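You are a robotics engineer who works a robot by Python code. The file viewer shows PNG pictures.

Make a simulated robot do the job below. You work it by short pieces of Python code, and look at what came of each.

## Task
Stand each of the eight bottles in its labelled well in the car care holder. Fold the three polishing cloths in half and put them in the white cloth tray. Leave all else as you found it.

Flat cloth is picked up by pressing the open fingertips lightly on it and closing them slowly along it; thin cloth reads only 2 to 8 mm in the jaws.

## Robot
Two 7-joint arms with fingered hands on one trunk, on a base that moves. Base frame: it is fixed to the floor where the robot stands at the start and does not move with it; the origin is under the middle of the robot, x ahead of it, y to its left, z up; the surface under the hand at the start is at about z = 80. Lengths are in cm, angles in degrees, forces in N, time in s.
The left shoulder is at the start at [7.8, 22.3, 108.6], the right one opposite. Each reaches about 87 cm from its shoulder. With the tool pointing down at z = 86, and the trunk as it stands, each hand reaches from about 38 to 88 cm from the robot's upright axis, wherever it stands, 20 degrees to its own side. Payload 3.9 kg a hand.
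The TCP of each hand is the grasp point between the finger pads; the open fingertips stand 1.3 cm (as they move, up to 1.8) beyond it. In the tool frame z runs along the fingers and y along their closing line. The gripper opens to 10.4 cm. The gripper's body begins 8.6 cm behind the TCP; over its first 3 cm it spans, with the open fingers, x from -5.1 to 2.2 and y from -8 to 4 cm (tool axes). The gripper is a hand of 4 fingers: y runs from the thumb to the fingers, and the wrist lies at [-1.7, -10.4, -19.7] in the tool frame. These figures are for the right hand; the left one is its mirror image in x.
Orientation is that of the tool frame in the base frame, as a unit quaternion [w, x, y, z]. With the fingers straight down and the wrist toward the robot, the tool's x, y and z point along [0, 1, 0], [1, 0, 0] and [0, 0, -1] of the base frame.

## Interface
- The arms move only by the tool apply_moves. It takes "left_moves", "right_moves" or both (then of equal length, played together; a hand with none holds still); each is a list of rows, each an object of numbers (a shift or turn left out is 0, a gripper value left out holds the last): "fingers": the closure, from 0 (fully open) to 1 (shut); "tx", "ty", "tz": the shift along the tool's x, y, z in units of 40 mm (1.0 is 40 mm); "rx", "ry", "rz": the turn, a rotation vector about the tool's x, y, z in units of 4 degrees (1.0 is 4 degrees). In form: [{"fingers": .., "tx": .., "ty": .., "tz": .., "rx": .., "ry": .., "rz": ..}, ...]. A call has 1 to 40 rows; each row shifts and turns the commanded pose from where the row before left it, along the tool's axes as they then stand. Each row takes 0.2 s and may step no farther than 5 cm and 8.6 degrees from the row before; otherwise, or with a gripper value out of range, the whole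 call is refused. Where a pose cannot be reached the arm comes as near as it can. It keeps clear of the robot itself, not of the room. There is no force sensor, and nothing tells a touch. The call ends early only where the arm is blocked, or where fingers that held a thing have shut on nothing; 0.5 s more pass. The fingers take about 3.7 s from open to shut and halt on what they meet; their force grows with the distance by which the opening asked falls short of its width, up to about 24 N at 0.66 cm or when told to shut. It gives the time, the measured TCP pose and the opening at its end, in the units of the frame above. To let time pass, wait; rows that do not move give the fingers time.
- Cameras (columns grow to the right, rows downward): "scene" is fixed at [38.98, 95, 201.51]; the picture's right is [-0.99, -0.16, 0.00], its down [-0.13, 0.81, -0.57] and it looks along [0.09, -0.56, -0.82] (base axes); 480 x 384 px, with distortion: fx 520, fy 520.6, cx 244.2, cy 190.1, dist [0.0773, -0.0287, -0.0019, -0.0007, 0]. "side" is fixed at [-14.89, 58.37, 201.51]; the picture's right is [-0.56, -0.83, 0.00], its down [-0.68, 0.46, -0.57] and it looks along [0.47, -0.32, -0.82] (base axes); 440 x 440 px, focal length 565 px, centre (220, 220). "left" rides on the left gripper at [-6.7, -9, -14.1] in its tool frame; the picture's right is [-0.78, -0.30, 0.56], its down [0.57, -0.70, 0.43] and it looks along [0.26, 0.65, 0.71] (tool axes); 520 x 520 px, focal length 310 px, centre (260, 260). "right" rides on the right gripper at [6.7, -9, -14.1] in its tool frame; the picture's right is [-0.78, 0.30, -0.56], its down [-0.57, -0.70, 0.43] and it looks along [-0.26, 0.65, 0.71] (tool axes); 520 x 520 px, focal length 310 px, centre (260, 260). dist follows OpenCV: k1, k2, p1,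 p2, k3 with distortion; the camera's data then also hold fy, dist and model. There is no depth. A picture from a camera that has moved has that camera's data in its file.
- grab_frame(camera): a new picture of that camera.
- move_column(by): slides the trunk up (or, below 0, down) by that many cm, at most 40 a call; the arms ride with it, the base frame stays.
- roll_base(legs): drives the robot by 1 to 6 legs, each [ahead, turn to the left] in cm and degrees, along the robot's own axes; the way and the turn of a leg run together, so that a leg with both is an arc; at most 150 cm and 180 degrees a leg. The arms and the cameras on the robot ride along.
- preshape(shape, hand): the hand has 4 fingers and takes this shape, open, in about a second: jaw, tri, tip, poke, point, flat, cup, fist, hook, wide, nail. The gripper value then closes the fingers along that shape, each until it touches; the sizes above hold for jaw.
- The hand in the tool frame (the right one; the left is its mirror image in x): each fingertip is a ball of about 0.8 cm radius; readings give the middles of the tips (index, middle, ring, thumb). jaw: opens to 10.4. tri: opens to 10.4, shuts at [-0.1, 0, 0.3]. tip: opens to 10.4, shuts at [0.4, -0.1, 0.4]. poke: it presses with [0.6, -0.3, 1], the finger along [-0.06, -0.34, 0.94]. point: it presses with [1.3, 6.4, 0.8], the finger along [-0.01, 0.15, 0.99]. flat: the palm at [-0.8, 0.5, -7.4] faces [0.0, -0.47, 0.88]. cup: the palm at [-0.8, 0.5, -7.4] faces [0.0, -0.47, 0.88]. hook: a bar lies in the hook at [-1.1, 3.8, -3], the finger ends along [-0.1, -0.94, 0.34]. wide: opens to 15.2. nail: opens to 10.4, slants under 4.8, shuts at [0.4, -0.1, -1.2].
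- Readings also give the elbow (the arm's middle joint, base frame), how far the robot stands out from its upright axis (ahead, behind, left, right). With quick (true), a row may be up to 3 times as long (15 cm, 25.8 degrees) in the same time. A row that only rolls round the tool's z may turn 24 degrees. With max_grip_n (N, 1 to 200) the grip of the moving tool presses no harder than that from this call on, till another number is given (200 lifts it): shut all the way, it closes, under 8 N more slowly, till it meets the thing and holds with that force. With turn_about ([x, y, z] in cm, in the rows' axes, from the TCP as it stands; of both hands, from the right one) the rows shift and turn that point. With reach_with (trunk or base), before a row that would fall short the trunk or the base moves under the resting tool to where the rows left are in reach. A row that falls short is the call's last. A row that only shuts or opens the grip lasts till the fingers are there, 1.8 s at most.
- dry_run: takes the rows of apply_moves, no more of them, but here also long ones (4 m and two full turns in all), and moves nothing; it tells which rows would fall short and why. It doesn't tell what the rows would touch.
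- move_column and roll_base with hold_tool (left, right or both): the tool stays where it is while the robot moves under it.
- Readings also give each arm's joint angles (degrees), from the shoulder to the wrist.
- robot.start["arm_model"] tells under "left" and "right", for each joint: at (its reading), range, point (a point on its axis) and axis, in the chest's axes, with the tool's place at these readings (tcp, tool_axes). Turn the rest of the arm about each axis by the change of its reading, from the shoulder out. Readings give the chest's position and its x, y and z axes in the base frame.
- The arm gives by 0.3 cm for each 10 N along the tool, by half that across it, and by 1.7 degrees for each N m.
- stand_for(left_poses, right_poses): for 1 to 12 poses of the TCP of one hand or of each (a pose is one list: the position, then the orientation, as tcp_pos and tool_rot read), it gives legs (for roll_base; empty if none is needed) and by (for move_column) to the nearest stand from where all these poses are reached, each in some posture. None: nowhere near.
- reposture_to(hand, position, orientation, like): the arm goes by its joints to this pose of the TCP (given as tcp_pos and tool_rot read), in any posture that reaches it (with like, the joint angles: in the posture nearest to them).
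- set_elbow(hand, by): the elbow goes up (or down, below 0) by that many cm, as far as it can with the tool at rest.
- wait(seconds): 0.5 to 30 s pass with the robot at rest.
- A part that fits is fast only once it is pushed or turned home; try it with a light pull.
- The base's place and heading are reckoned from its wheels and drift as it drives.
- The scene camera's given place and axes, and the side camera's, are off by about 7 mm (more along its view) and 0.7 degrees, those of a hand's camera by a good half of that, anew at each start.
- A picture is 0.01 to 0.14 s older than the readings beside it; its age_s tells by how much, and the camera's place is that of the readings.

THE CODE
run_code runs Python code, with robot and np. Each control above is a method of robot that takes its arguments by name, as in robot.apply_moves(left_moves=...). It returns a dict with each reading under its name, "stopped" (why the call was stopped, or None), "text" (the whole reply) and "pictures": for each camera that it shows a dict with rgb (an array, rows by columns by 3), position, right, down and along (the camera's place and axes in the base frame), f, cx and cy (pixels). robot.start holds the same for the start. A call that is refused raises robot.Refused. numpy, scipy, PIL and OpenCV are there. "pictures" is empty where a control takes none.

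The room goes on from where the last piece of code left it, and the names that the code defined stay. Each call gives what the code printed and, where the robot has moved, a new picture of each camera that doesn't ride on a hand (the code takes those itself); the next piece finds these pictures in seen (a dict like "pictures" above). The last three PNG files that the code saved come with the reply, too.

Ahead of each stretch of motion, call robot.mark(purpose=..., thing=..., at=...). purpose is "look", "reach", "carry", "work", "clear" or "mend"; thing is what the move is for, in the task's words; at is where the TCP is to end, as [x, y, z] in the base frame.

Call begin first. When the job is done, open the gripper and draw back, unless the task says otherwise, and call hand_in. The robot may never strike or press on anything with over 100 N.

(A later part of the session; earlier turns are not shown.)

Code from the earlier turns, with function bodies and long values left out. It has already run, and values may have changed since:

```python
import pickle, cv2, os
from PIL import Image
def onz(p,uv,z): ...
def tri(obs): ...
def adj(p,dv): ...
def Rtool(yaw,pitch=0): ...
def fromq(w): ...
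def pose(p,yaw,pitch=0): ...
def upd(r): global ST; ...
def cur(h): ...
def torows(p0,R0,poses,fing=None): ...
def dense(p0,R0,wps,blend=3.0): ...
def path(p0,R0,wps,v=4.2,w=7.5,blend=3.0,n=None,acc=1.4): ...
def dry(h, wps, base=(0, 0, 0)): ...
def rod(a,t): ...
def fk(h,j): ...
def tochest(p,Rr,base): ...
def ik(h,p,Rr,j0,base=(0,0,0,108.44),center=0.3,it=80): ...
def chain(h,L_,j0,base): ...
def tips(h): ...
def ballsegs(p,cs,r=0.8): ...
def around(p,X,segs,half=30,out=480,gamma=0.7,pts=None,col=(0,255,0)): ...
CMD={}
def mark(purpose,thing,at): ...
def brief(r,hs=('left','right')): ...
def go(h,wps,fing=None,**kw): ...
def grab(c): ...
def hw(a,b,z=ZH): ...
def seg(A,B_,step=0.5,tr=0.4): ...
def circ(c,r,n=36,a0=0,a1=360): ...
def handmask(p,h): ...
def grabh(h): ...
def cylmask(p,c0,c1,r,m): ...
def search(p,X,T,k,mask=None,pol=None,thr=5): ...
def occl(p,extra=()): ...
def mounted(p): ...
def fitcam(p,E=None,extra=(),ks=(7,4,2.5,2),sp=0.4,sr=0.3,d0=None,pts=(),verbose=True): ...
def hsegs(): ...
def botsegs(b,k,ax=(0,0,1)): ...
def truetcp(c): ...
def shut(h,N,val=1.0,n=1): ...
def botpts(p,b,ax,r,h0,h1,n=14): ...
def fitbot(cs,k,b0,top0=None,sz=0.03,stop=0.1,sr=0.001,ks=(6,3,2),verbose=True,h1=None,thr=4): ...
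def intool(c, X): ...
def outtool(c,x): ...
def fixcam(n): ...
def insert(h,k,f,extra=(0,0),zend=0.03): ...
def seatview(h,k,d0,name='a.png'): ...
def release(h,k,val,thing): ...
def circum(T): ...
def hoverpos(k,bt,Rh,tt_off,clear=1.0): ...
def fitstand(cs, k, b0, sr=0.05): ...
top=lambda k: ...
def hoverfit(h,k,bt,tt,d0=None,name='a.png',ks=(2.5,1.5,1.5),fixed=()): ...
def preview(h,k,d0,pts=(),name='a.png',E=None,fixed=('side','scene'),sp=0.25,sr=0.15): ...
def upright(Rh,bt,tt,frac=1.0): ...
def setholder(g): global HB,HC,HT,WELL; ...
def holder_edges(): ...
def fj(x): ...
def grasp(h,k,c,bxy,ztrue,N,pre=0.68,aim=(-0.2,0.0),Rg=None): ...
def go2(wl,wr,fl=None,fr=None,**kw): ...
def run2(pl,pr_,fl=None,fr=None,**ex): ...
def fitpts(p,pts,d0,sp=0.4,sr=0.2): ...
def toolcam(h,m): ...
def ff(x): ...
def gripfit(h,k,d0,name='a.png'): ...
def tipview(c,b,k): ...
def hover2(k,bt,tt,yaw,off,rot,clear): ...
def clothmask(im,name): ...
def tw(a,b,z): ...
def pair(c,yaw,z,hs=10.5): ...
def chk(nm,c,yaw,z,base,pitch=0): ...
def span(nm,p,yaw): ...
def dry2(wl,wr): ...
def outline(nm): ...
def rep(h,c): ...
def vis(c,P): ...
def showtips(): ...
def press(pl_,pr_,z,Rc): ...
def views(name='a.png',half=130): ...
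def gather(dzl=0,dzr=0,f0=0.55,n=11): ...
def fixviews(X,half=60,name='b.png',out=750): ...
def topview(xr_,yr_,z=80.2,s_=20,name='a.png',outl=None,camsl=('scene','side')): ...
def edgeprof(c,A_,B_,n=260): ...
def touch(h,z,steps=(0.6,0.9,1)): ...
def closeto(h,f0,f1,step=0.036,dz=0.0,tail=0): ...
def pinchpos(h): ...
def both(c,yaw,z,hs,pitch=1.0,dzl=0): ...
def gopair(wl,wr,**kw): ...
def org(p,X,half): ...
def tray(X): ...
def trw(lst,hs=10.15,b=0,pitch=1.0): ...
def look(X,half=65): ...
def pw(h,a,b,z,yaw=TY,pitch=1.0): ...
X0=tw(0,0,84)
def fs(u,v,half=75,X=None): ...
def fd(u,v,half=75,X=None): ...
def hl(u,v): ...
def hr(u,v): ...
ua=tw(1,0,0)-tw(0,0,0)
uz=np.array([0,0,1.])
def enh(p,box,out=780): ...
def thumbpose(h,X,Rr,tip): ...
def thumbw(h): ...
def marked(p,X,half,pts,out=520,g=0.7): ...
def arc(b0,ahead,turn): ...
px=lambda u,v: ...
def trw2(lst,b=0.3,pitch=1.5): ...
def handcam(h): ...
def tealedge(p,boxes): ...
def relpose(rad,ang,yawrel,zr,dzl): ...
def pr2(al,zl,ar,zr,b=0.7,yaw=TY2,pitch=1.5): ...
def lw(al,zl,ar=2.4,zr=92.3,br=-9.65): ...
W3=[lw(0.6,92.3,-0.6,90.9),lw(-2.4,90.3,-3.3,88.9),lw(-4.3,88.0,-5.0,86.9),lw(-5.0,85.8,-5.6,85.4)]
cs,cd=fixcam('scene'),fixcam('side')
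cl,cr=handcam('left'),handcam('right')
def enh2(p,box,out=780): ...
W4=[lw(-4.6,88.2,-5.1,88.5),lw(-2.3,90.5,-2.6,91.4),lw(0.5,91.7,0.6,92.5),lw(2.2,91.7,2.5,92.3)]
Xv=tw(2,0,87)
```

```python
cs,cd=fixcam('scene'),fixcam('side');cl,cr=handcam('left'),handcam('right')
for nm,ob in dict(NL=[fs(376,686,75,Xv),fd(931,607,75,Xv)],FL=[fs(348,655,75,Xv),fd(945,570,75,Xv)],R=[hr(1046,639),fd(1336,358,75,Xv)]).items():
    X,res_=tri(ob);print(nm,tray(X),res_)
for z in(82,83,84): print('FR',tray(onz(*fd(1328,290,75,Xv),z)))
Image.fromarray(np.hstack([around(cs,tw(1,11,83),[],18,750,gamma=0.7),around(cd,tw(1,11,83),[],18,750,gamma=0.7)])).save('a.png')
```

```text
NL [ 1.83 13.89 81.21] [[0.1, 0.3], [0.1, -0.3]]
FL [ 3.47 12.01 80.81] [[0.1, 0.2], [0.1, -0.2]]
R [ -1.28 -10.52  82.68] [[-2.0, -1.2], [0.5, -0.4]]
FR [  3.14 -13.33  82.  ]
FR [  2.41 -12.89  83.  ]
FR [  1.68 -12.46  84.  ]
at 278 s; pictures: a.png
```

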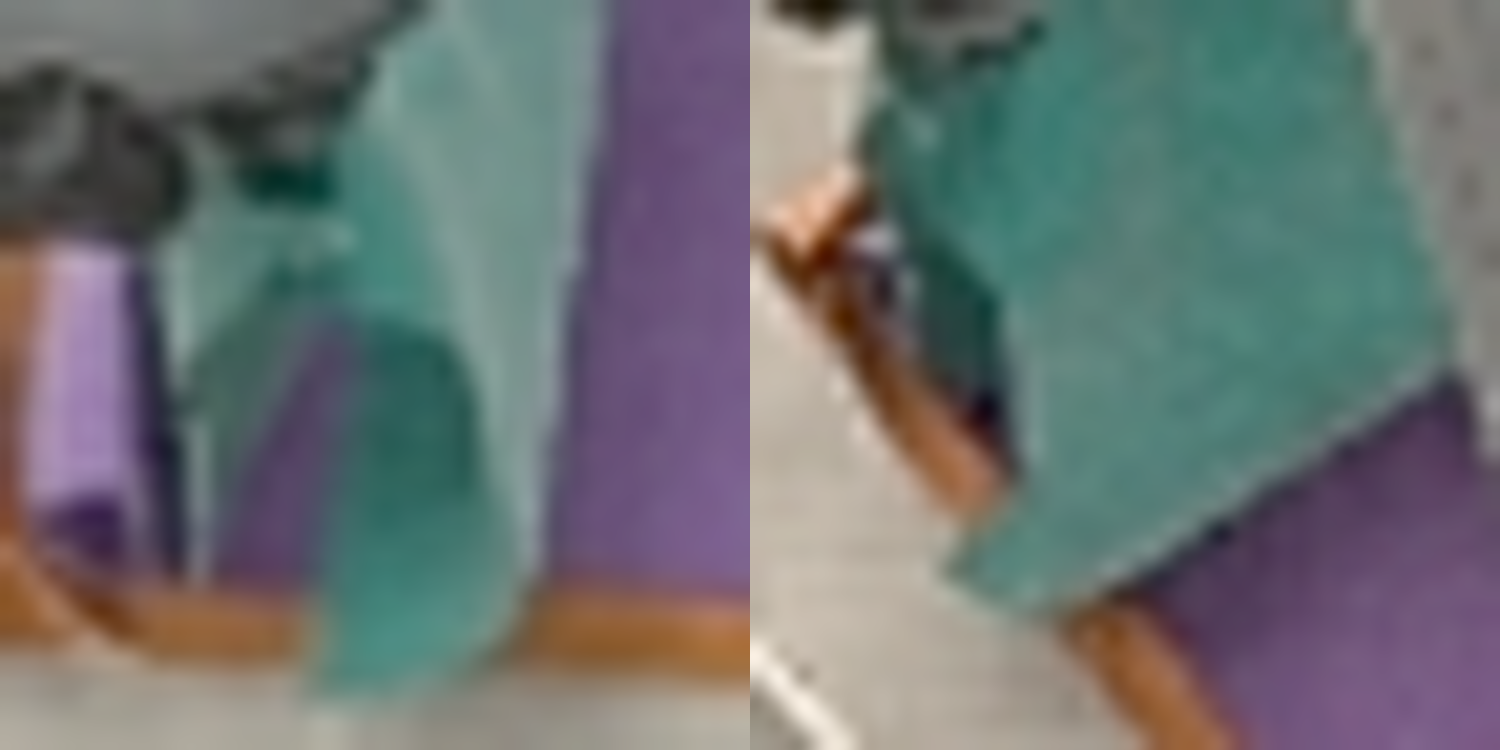

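```python
bR=-8.5
W5=[lw(2.2,91.8,2.5,92.2,bR),lw(1.9,91.4,2.1,91.2,bR),lw(0,91.1,0,90.8,bR),lw(-3,89.7,-3,89.35,bR),lw(-5.3,87.4,-5.2,87.1,bR),lw(-6.4,85.3,-6.2,85.2,bR)]
mark('carry','teal polishing cloth',W5[-1][0][0])
r=gopair([x[0] for x in W5],[x[1] for x in W5],v=0.85,acc=0.25,smooth=4)
Xv=X0;look(Xv,75)
```

```text
t 282.4 stopped None chest z 123.24
left [66.81 46.17 85.42] yaw 7.7 zaxis [0.024, 0.003, -1.0] w 0.16 j [20, 43, -31, 99, 30, -58, 28] elb [21.0, 48.0, 104.0] err [-0.18  0.08 -0.  ]
right [71.43 25.41 85.32] yaw 8.2 zaxis [0.022, 0.004, -1.0] w 0.12 j [87, 26, -100, 76, -127, 61, -82] elb [60.0, -7.0, 124.0] err [0.01 0.04 0.06]
at 283 s; pictures: scene, side, b.png, a.png
```

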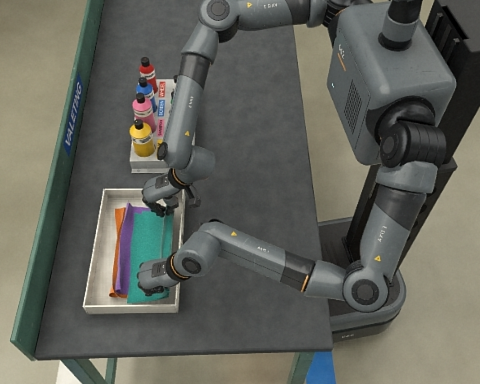

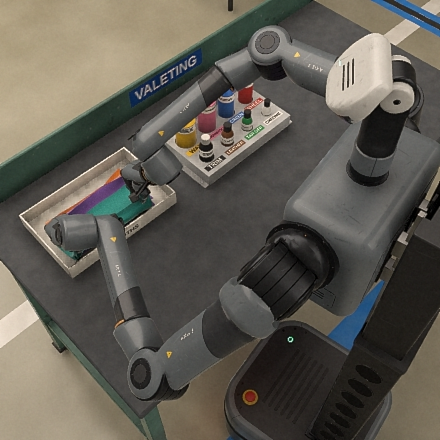

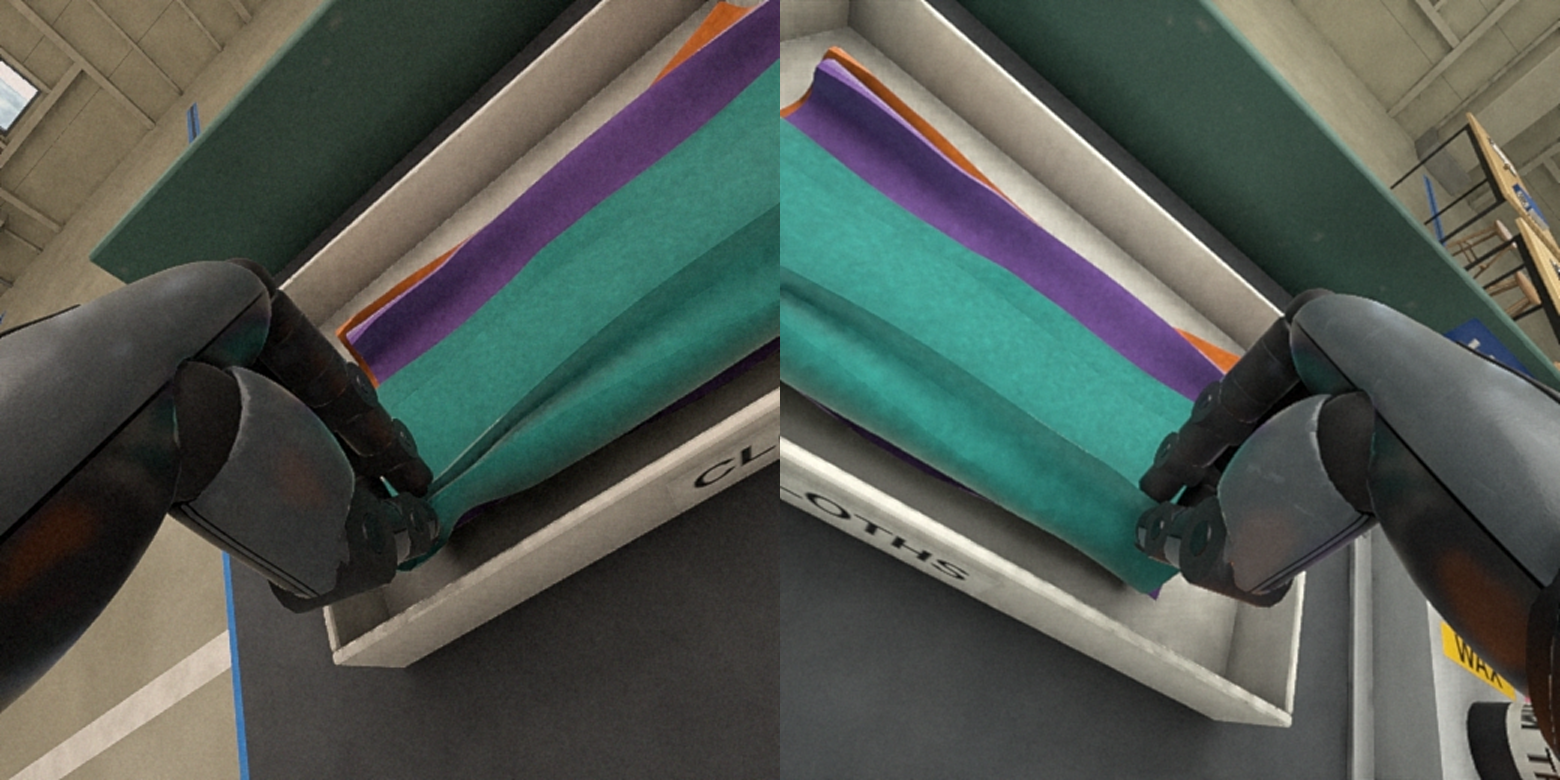

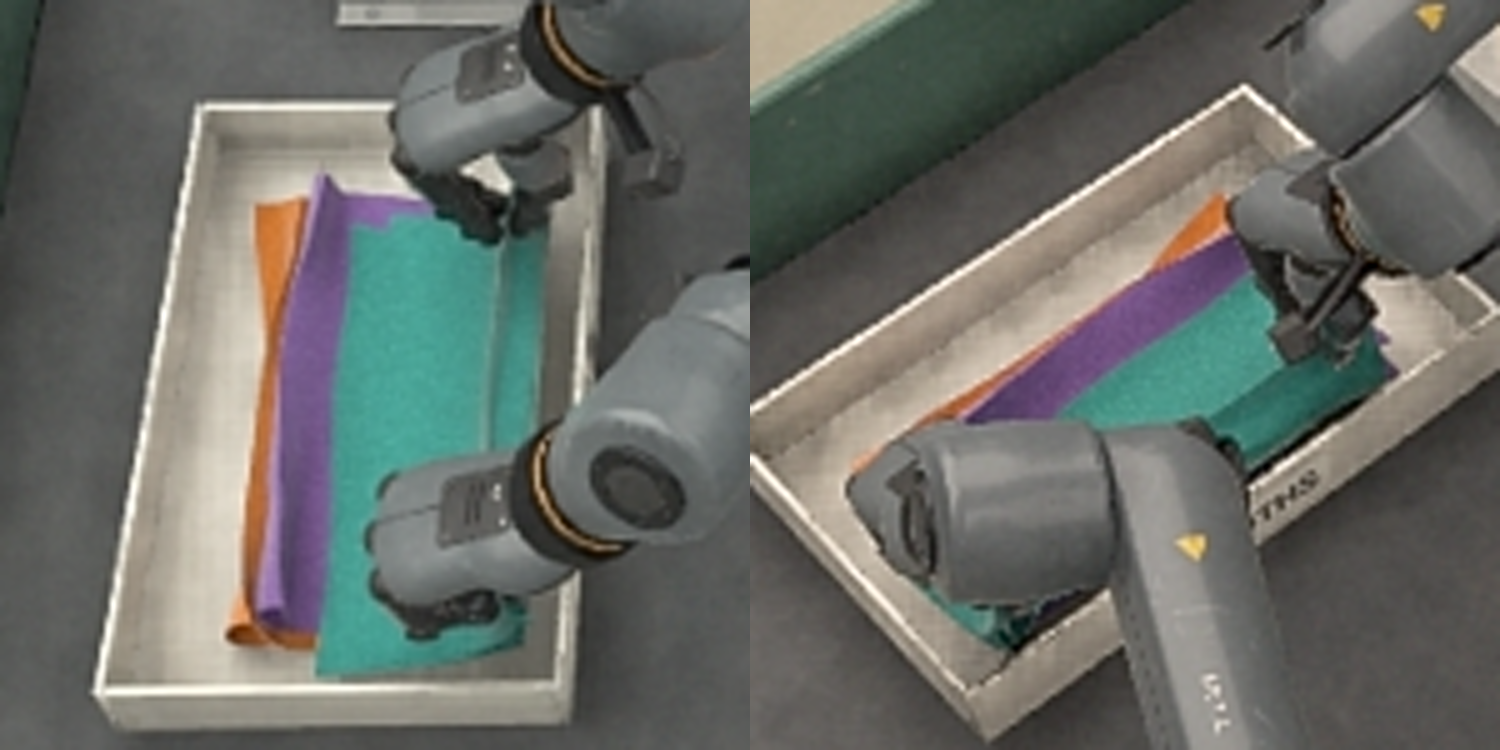

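```python
cs,cd=fixcam('scene'),fixcam('side');cl,cr=handcam('left'),handcam('right')
for nm,o_ in dict(botR=fs(351,226),topR=fs(390,215),L=fs(315,676)).items(): print(nm,[tray(onz(*o_,z)).round(1).tolist() for z in(81,81.7)])
Image.fromarray(np.hstack([enh2(cl,(240,20,520,410)),enh2(cr,(0,20,280,410))])).save('a.png')
Image.fromarray(np.hstack([around(cs,tw(-3,12,82),[],24,750,gamma=0.7),around(cs,tw(-3,-9,82),[],24,750,gamma=0.7)])).save('b.png')
```

```text
botR [[3.0, -11.2, 81.0], [2.9, -10.8, 81.7]]
topR [[1.0, -11.9, 81.0], [0.8, -11.4, 81.7]]
L [[2.3, 14.7, 81.0], [2.2, 15.0, 81.7]]
at 283 s; pictures: a.png, b.png
```

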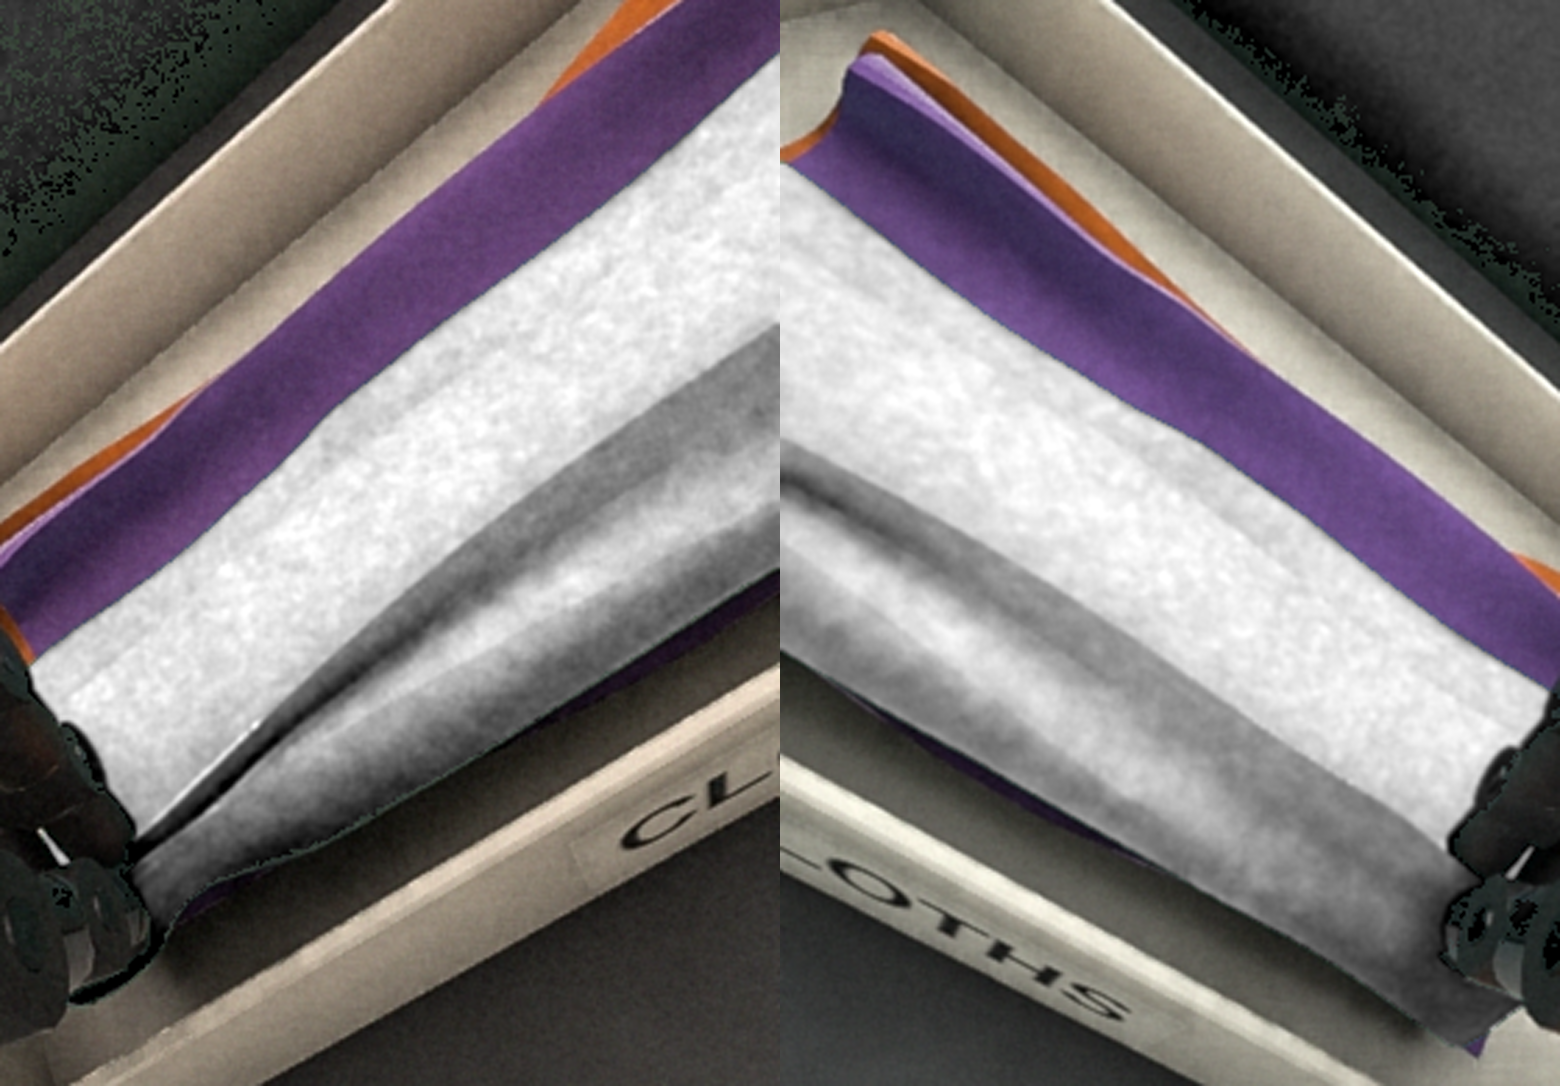

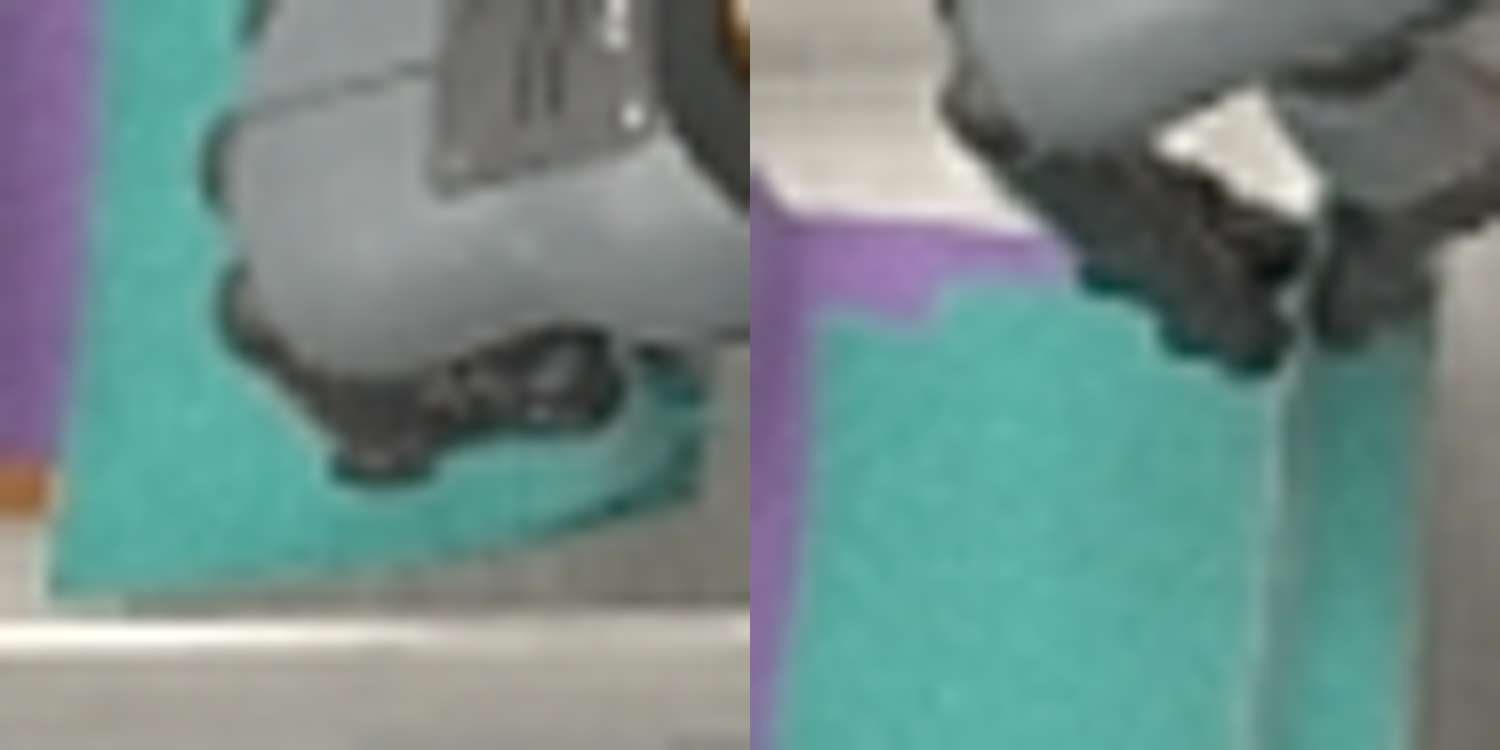

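```python
pl0,Rl=CMD['left'];pr0,Rr_=CMD['right']
d_=[(-0.15,0.0),(-0.4,0.05),(-0.6,0.2),(-0.7,0.5),(-0.7,1.1),(-0.7,2.1),(-0.9,3.4),(-1.5,4.8),(-2.5,6.0),(-3.5,6.8),(-4.0,7.1)]
PL=[(pl0+a_*ua+z_*uz,Rl) for a_,z_ in d_];PR=[(pr0+a_*ua+z_*uz,Rr_) for a_,z_ in d_]
mark('clear','teal polishing cloth',PR[-1][0])
r=run2(PL,PR,0.76,0.76)
showtips();look(X0,75)
```

```text
t 285.2 stopped None chest z 123.24
left [62.84 45.49 92.59] yaw 8.0 zaxis [0.027, 0.003, -1.0] w 2.46 j [15, 50, -24, 115, 34, -67, 31] elb [18.0, 50.0, 105.0] err [-0.21  0.11  0.07]
right [67.45 24.66 92.44] yaw 8.2 zaxis [0.022, 0.004, -1.0] w 2.5 j [94, 32, -98, 90, -122, 69, -79] elb [60.0, -8.0, 129.0] err [-0.03 -0.    0.08]
left [[-0.88, 1.95, 0.36], [1.07, 2.02, 0.4], [0.0, -2.01, 0.28]] w 2.46
right [[0.9, 2.07, 0.38], [-1.07, 2.17, 0.36], [-0.04, -2.12, 0.31]] w 2.5
at 285 s; pictures: scene, side, b.png, a.png
```

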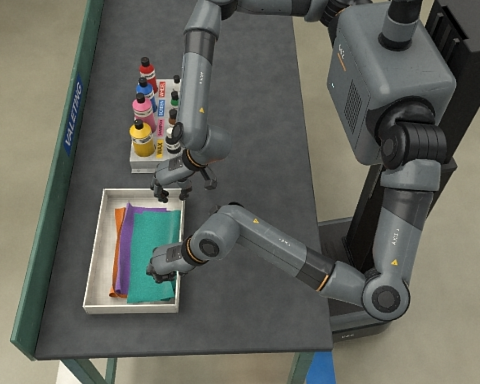

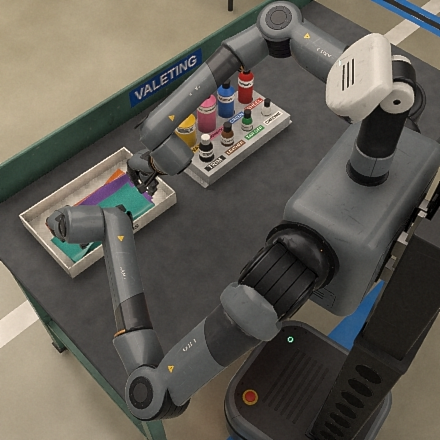

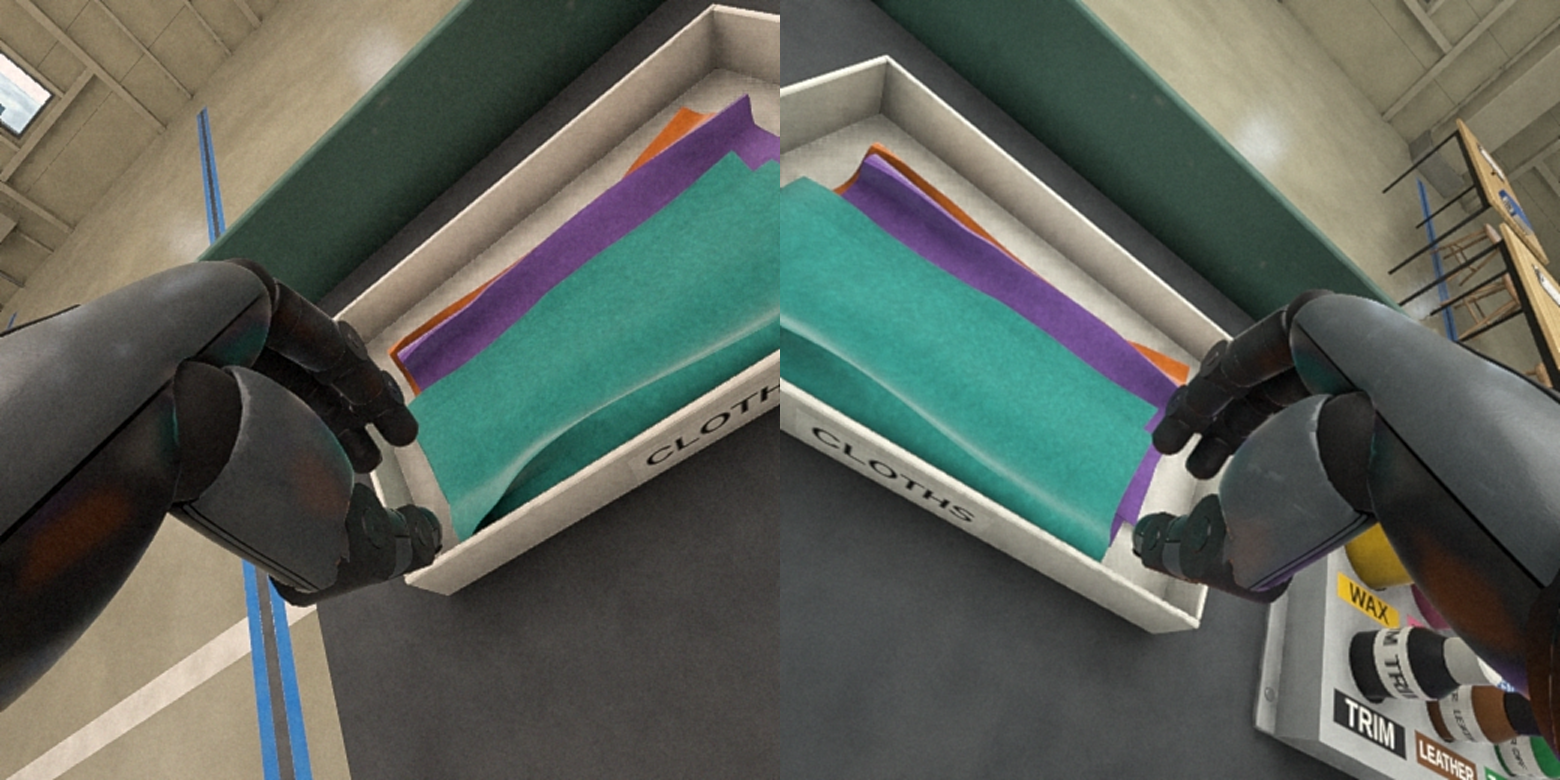

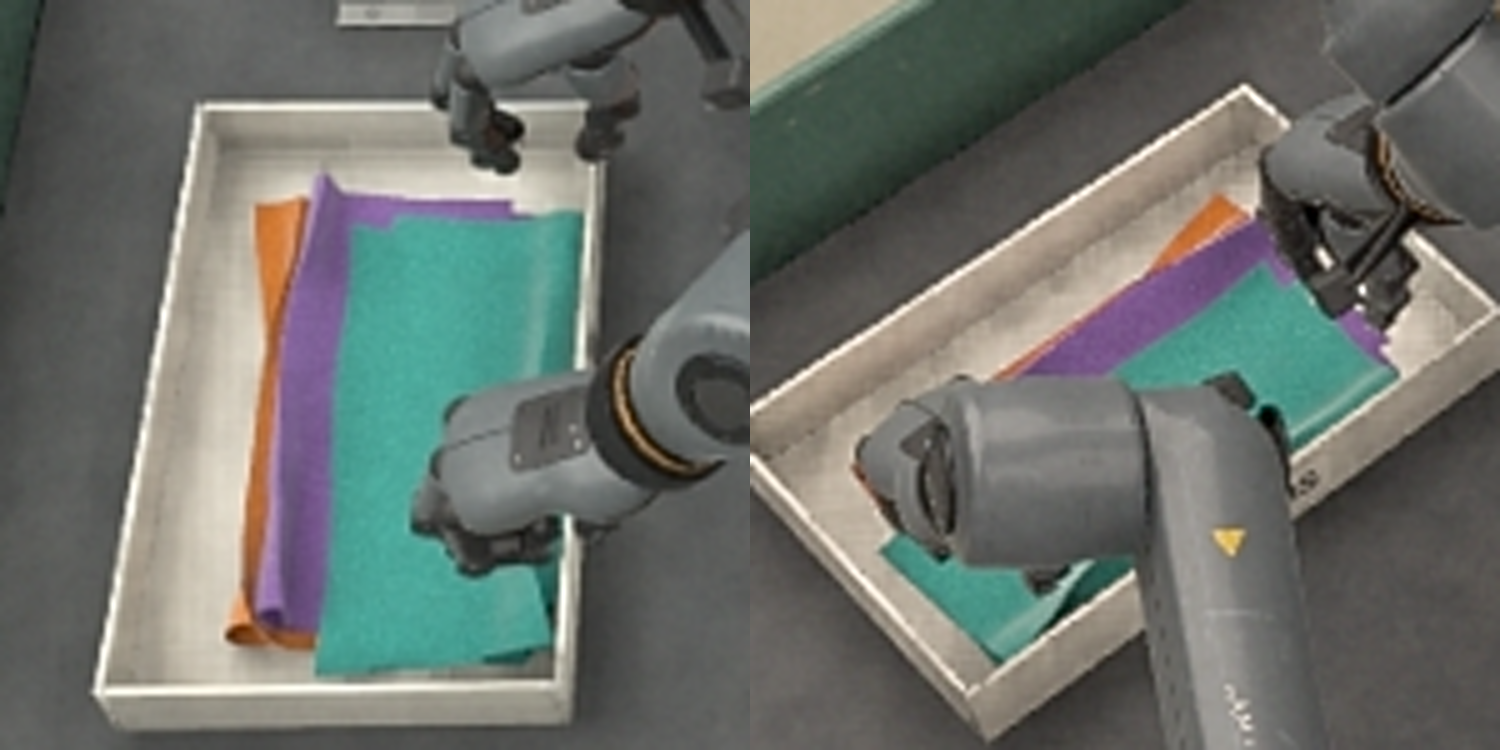

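```python
cs,cd=fixcam('scene'),fixcam('side');cl,cr=handcam('left'),handcam('right')
for nm,ob in dict(botR=[hl(735,151),hr(1158,408),fs(351,226),fd(1263,262)],topR=[hl(770,160),fs(394,216),fd(1291,281)],L=[hr(805,177),fs(315,675),fd(877,549)],foldR=[hr(1102,560),fs(582,211),fd(1398,374)],gussL=[hl(464,541),fs(552,642),fd(1002,661)]).items():
    X,res_=tri(ob);print(nm,tray(X),res_)
e=both((57.5,27.5),12,97.0,11.5,1.5)
print(dry2([e[0]],[e[1]])[:80])
mark('clear','polishing cloths in the cloth tray',e[0][0])
r=go2([e[0]],[e[1]],0.0,0.0,v=1.3,acc=0.3,n=13);showtips()
look(X0,75)
```

```text
botR [  2.95 -10.98  81.46] [[1.2, 0.2], [-0.6, -0.6], [-0.1, -0.1], [0.0, -0.1]]
topR [  0.53 -11.01  81.97] [[1.8, -1.4], [-0.0, 0.6], [-0.1, -0.1]]
L [ 2.37 14.69 81.06] [[0.2, -0.6], [-0.1, -0.1], [0.2, 0.2]]
foldR [ -9.87 -10.07  84.14] [[-1.2, -2.1], [-0.1, -0.7], [0.3, 0.5]]
gussL [-9.11 14.36 83.37] [[-2.3, 2.5], [-1.2, -0.0], [1.4, 0.1]]
every row is in reach
left fingertips at the last pose, as now bent (base frame)
t 288.1 stopped None chest z 123.26
left [55.92 39.39 97.12] yaw 11.8 zaxis [0.029, 0.007, -1.0] w 10.06 j [7, 52, -22, 136, 28, -79, 43] elb [13.0, 50.0, 105.0] err [-0.16  0.14 -0.  ]
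right [61.39 16.44 97.05] yaw 12.0 zaxis [0.025, 0.008, -1.0] w 9.63 j [100, 50, -98, 118, -123, 72, -74] elb [59.0, -16.0, 133.0] err [-0.07  0.01 -0.01]
left [[-1.21, 5.91, 0.32], [1.1, 5.99, 0.34], [0.0, -6.0, 0.12]] w 10.06
right [[1.2, 5.88, 0.31], [-1.08, 5.97, 0.42], [0.0, -5.94, 0.1]] w 9.63
at 289 s; pictures: scene, side, b.png, a.png
```

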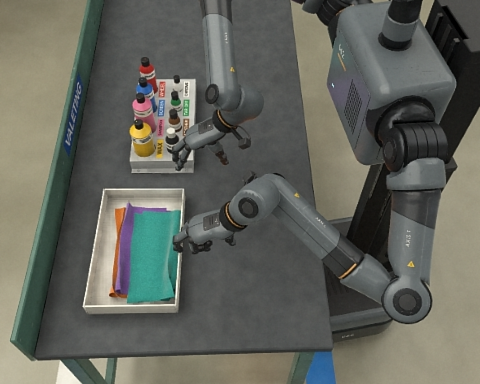

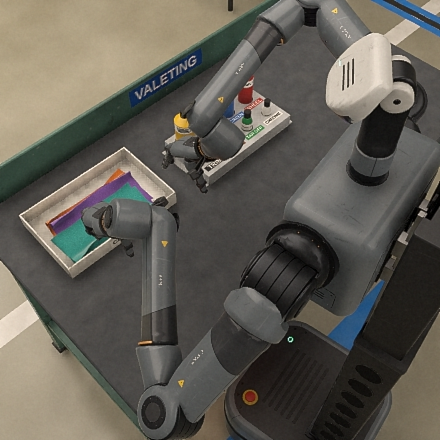

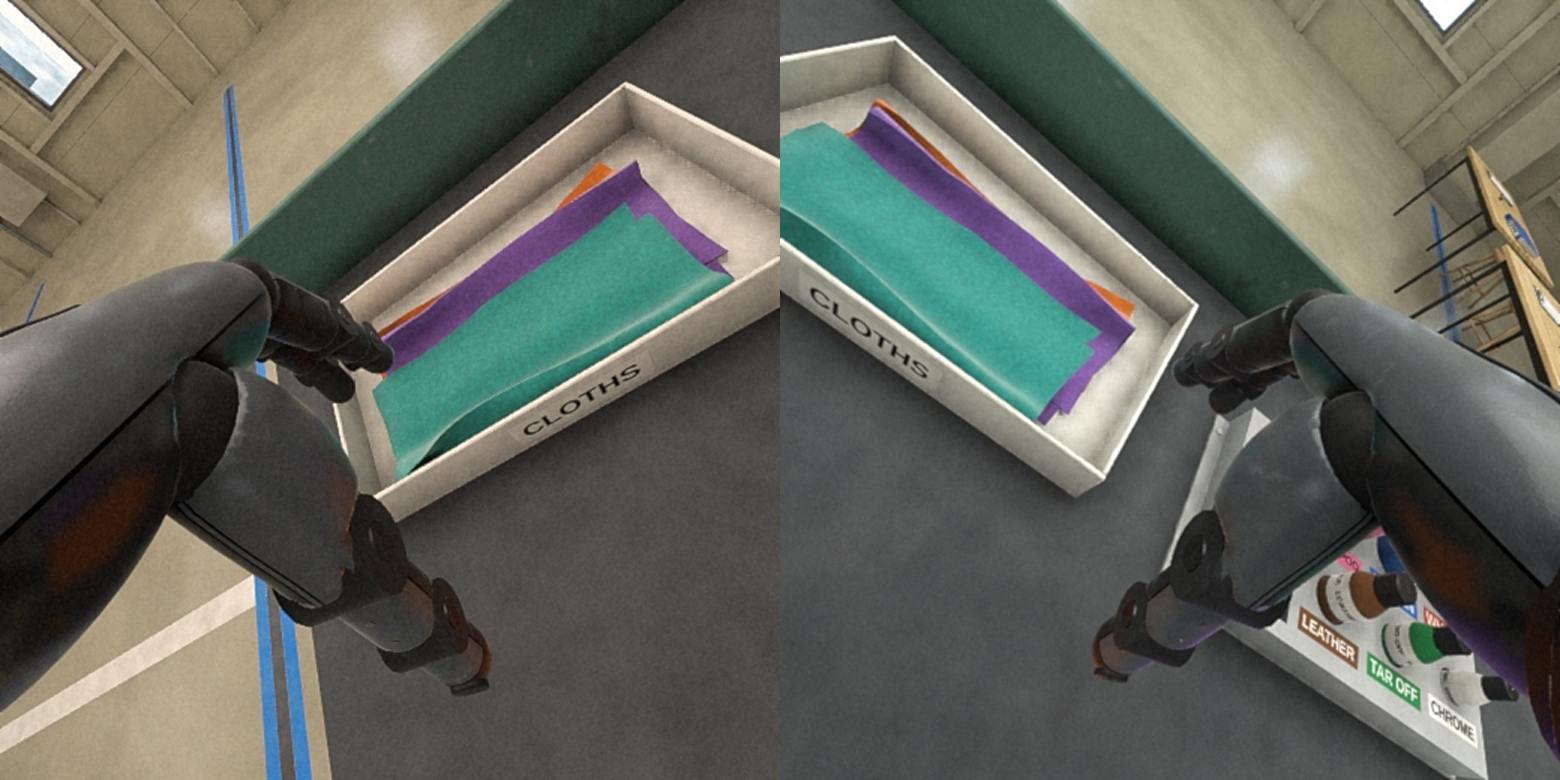

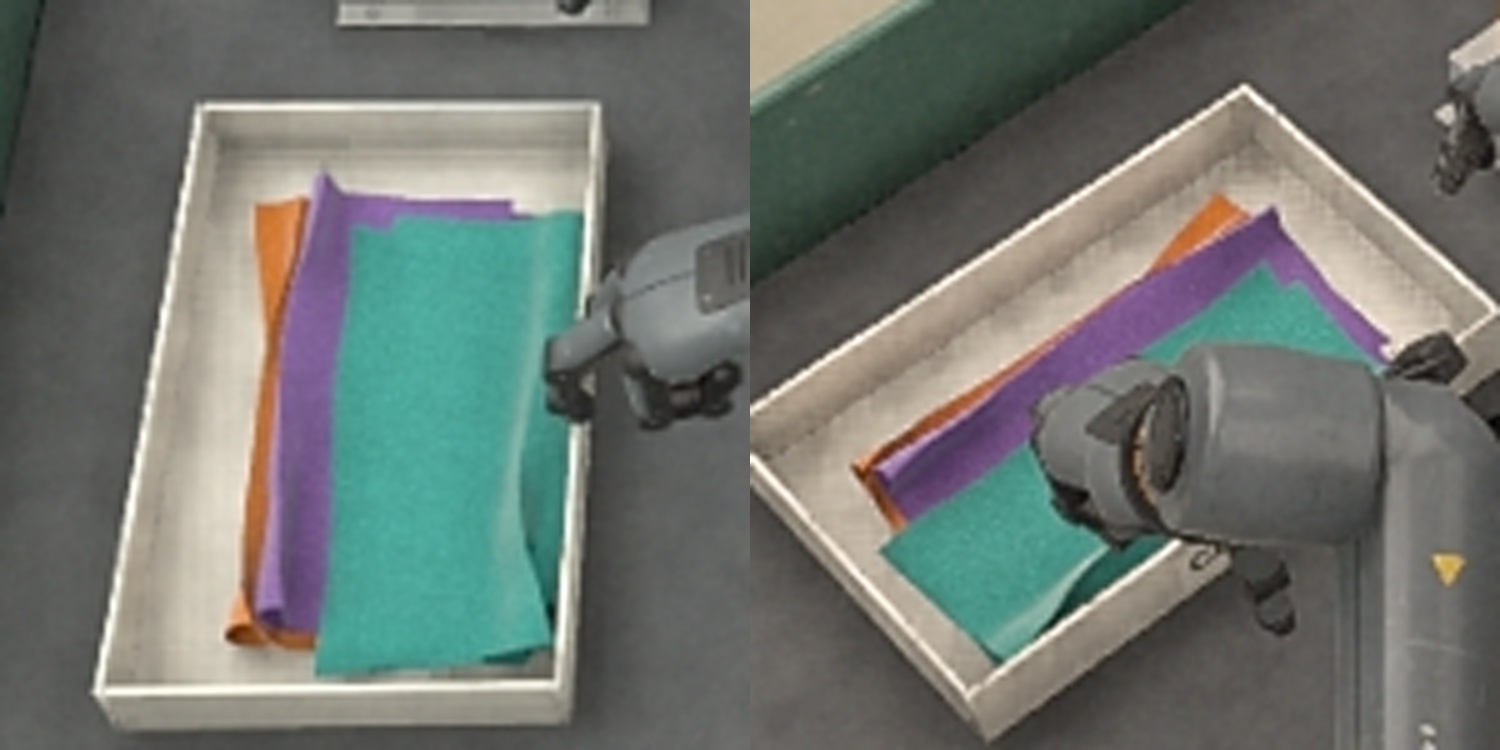

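```python
fixviews([78,-8,88],62,'a.png')
topview((20,110),(-70,60),s_=7,name='b.png',camsl=('scene',))
```

```text
at 292 s; pictures: a.png, b.png
```

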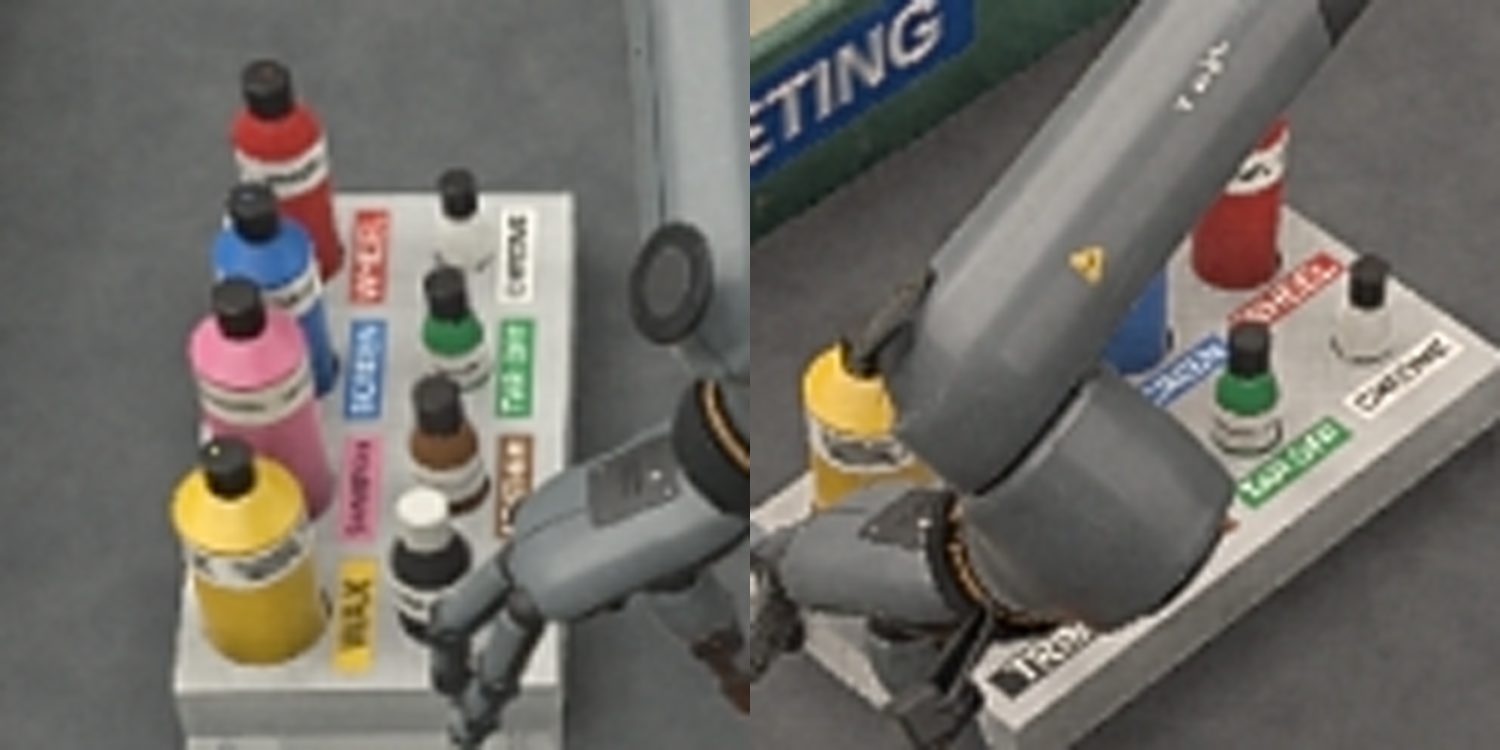

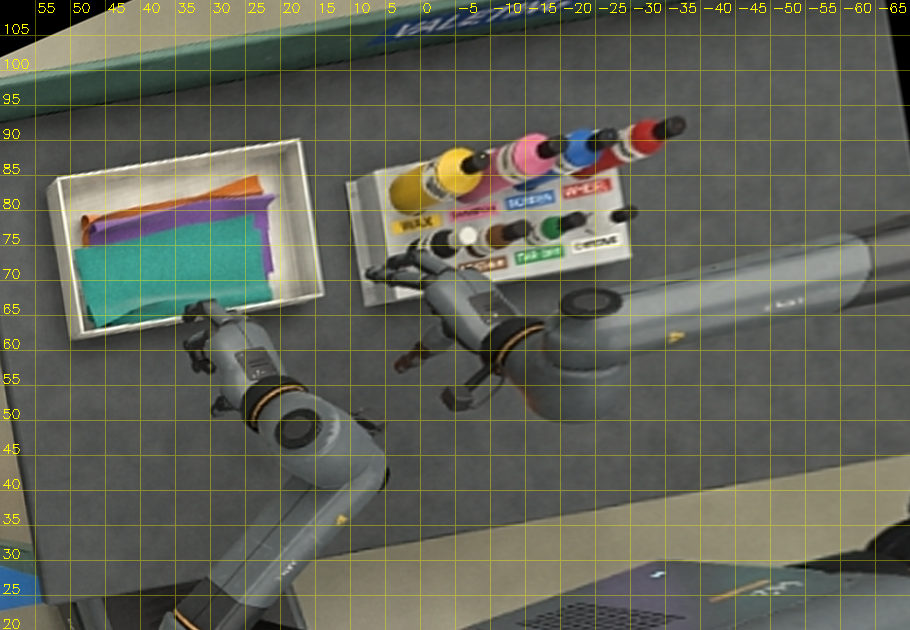

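Request:
hand_in()

```text
Handed in.
```

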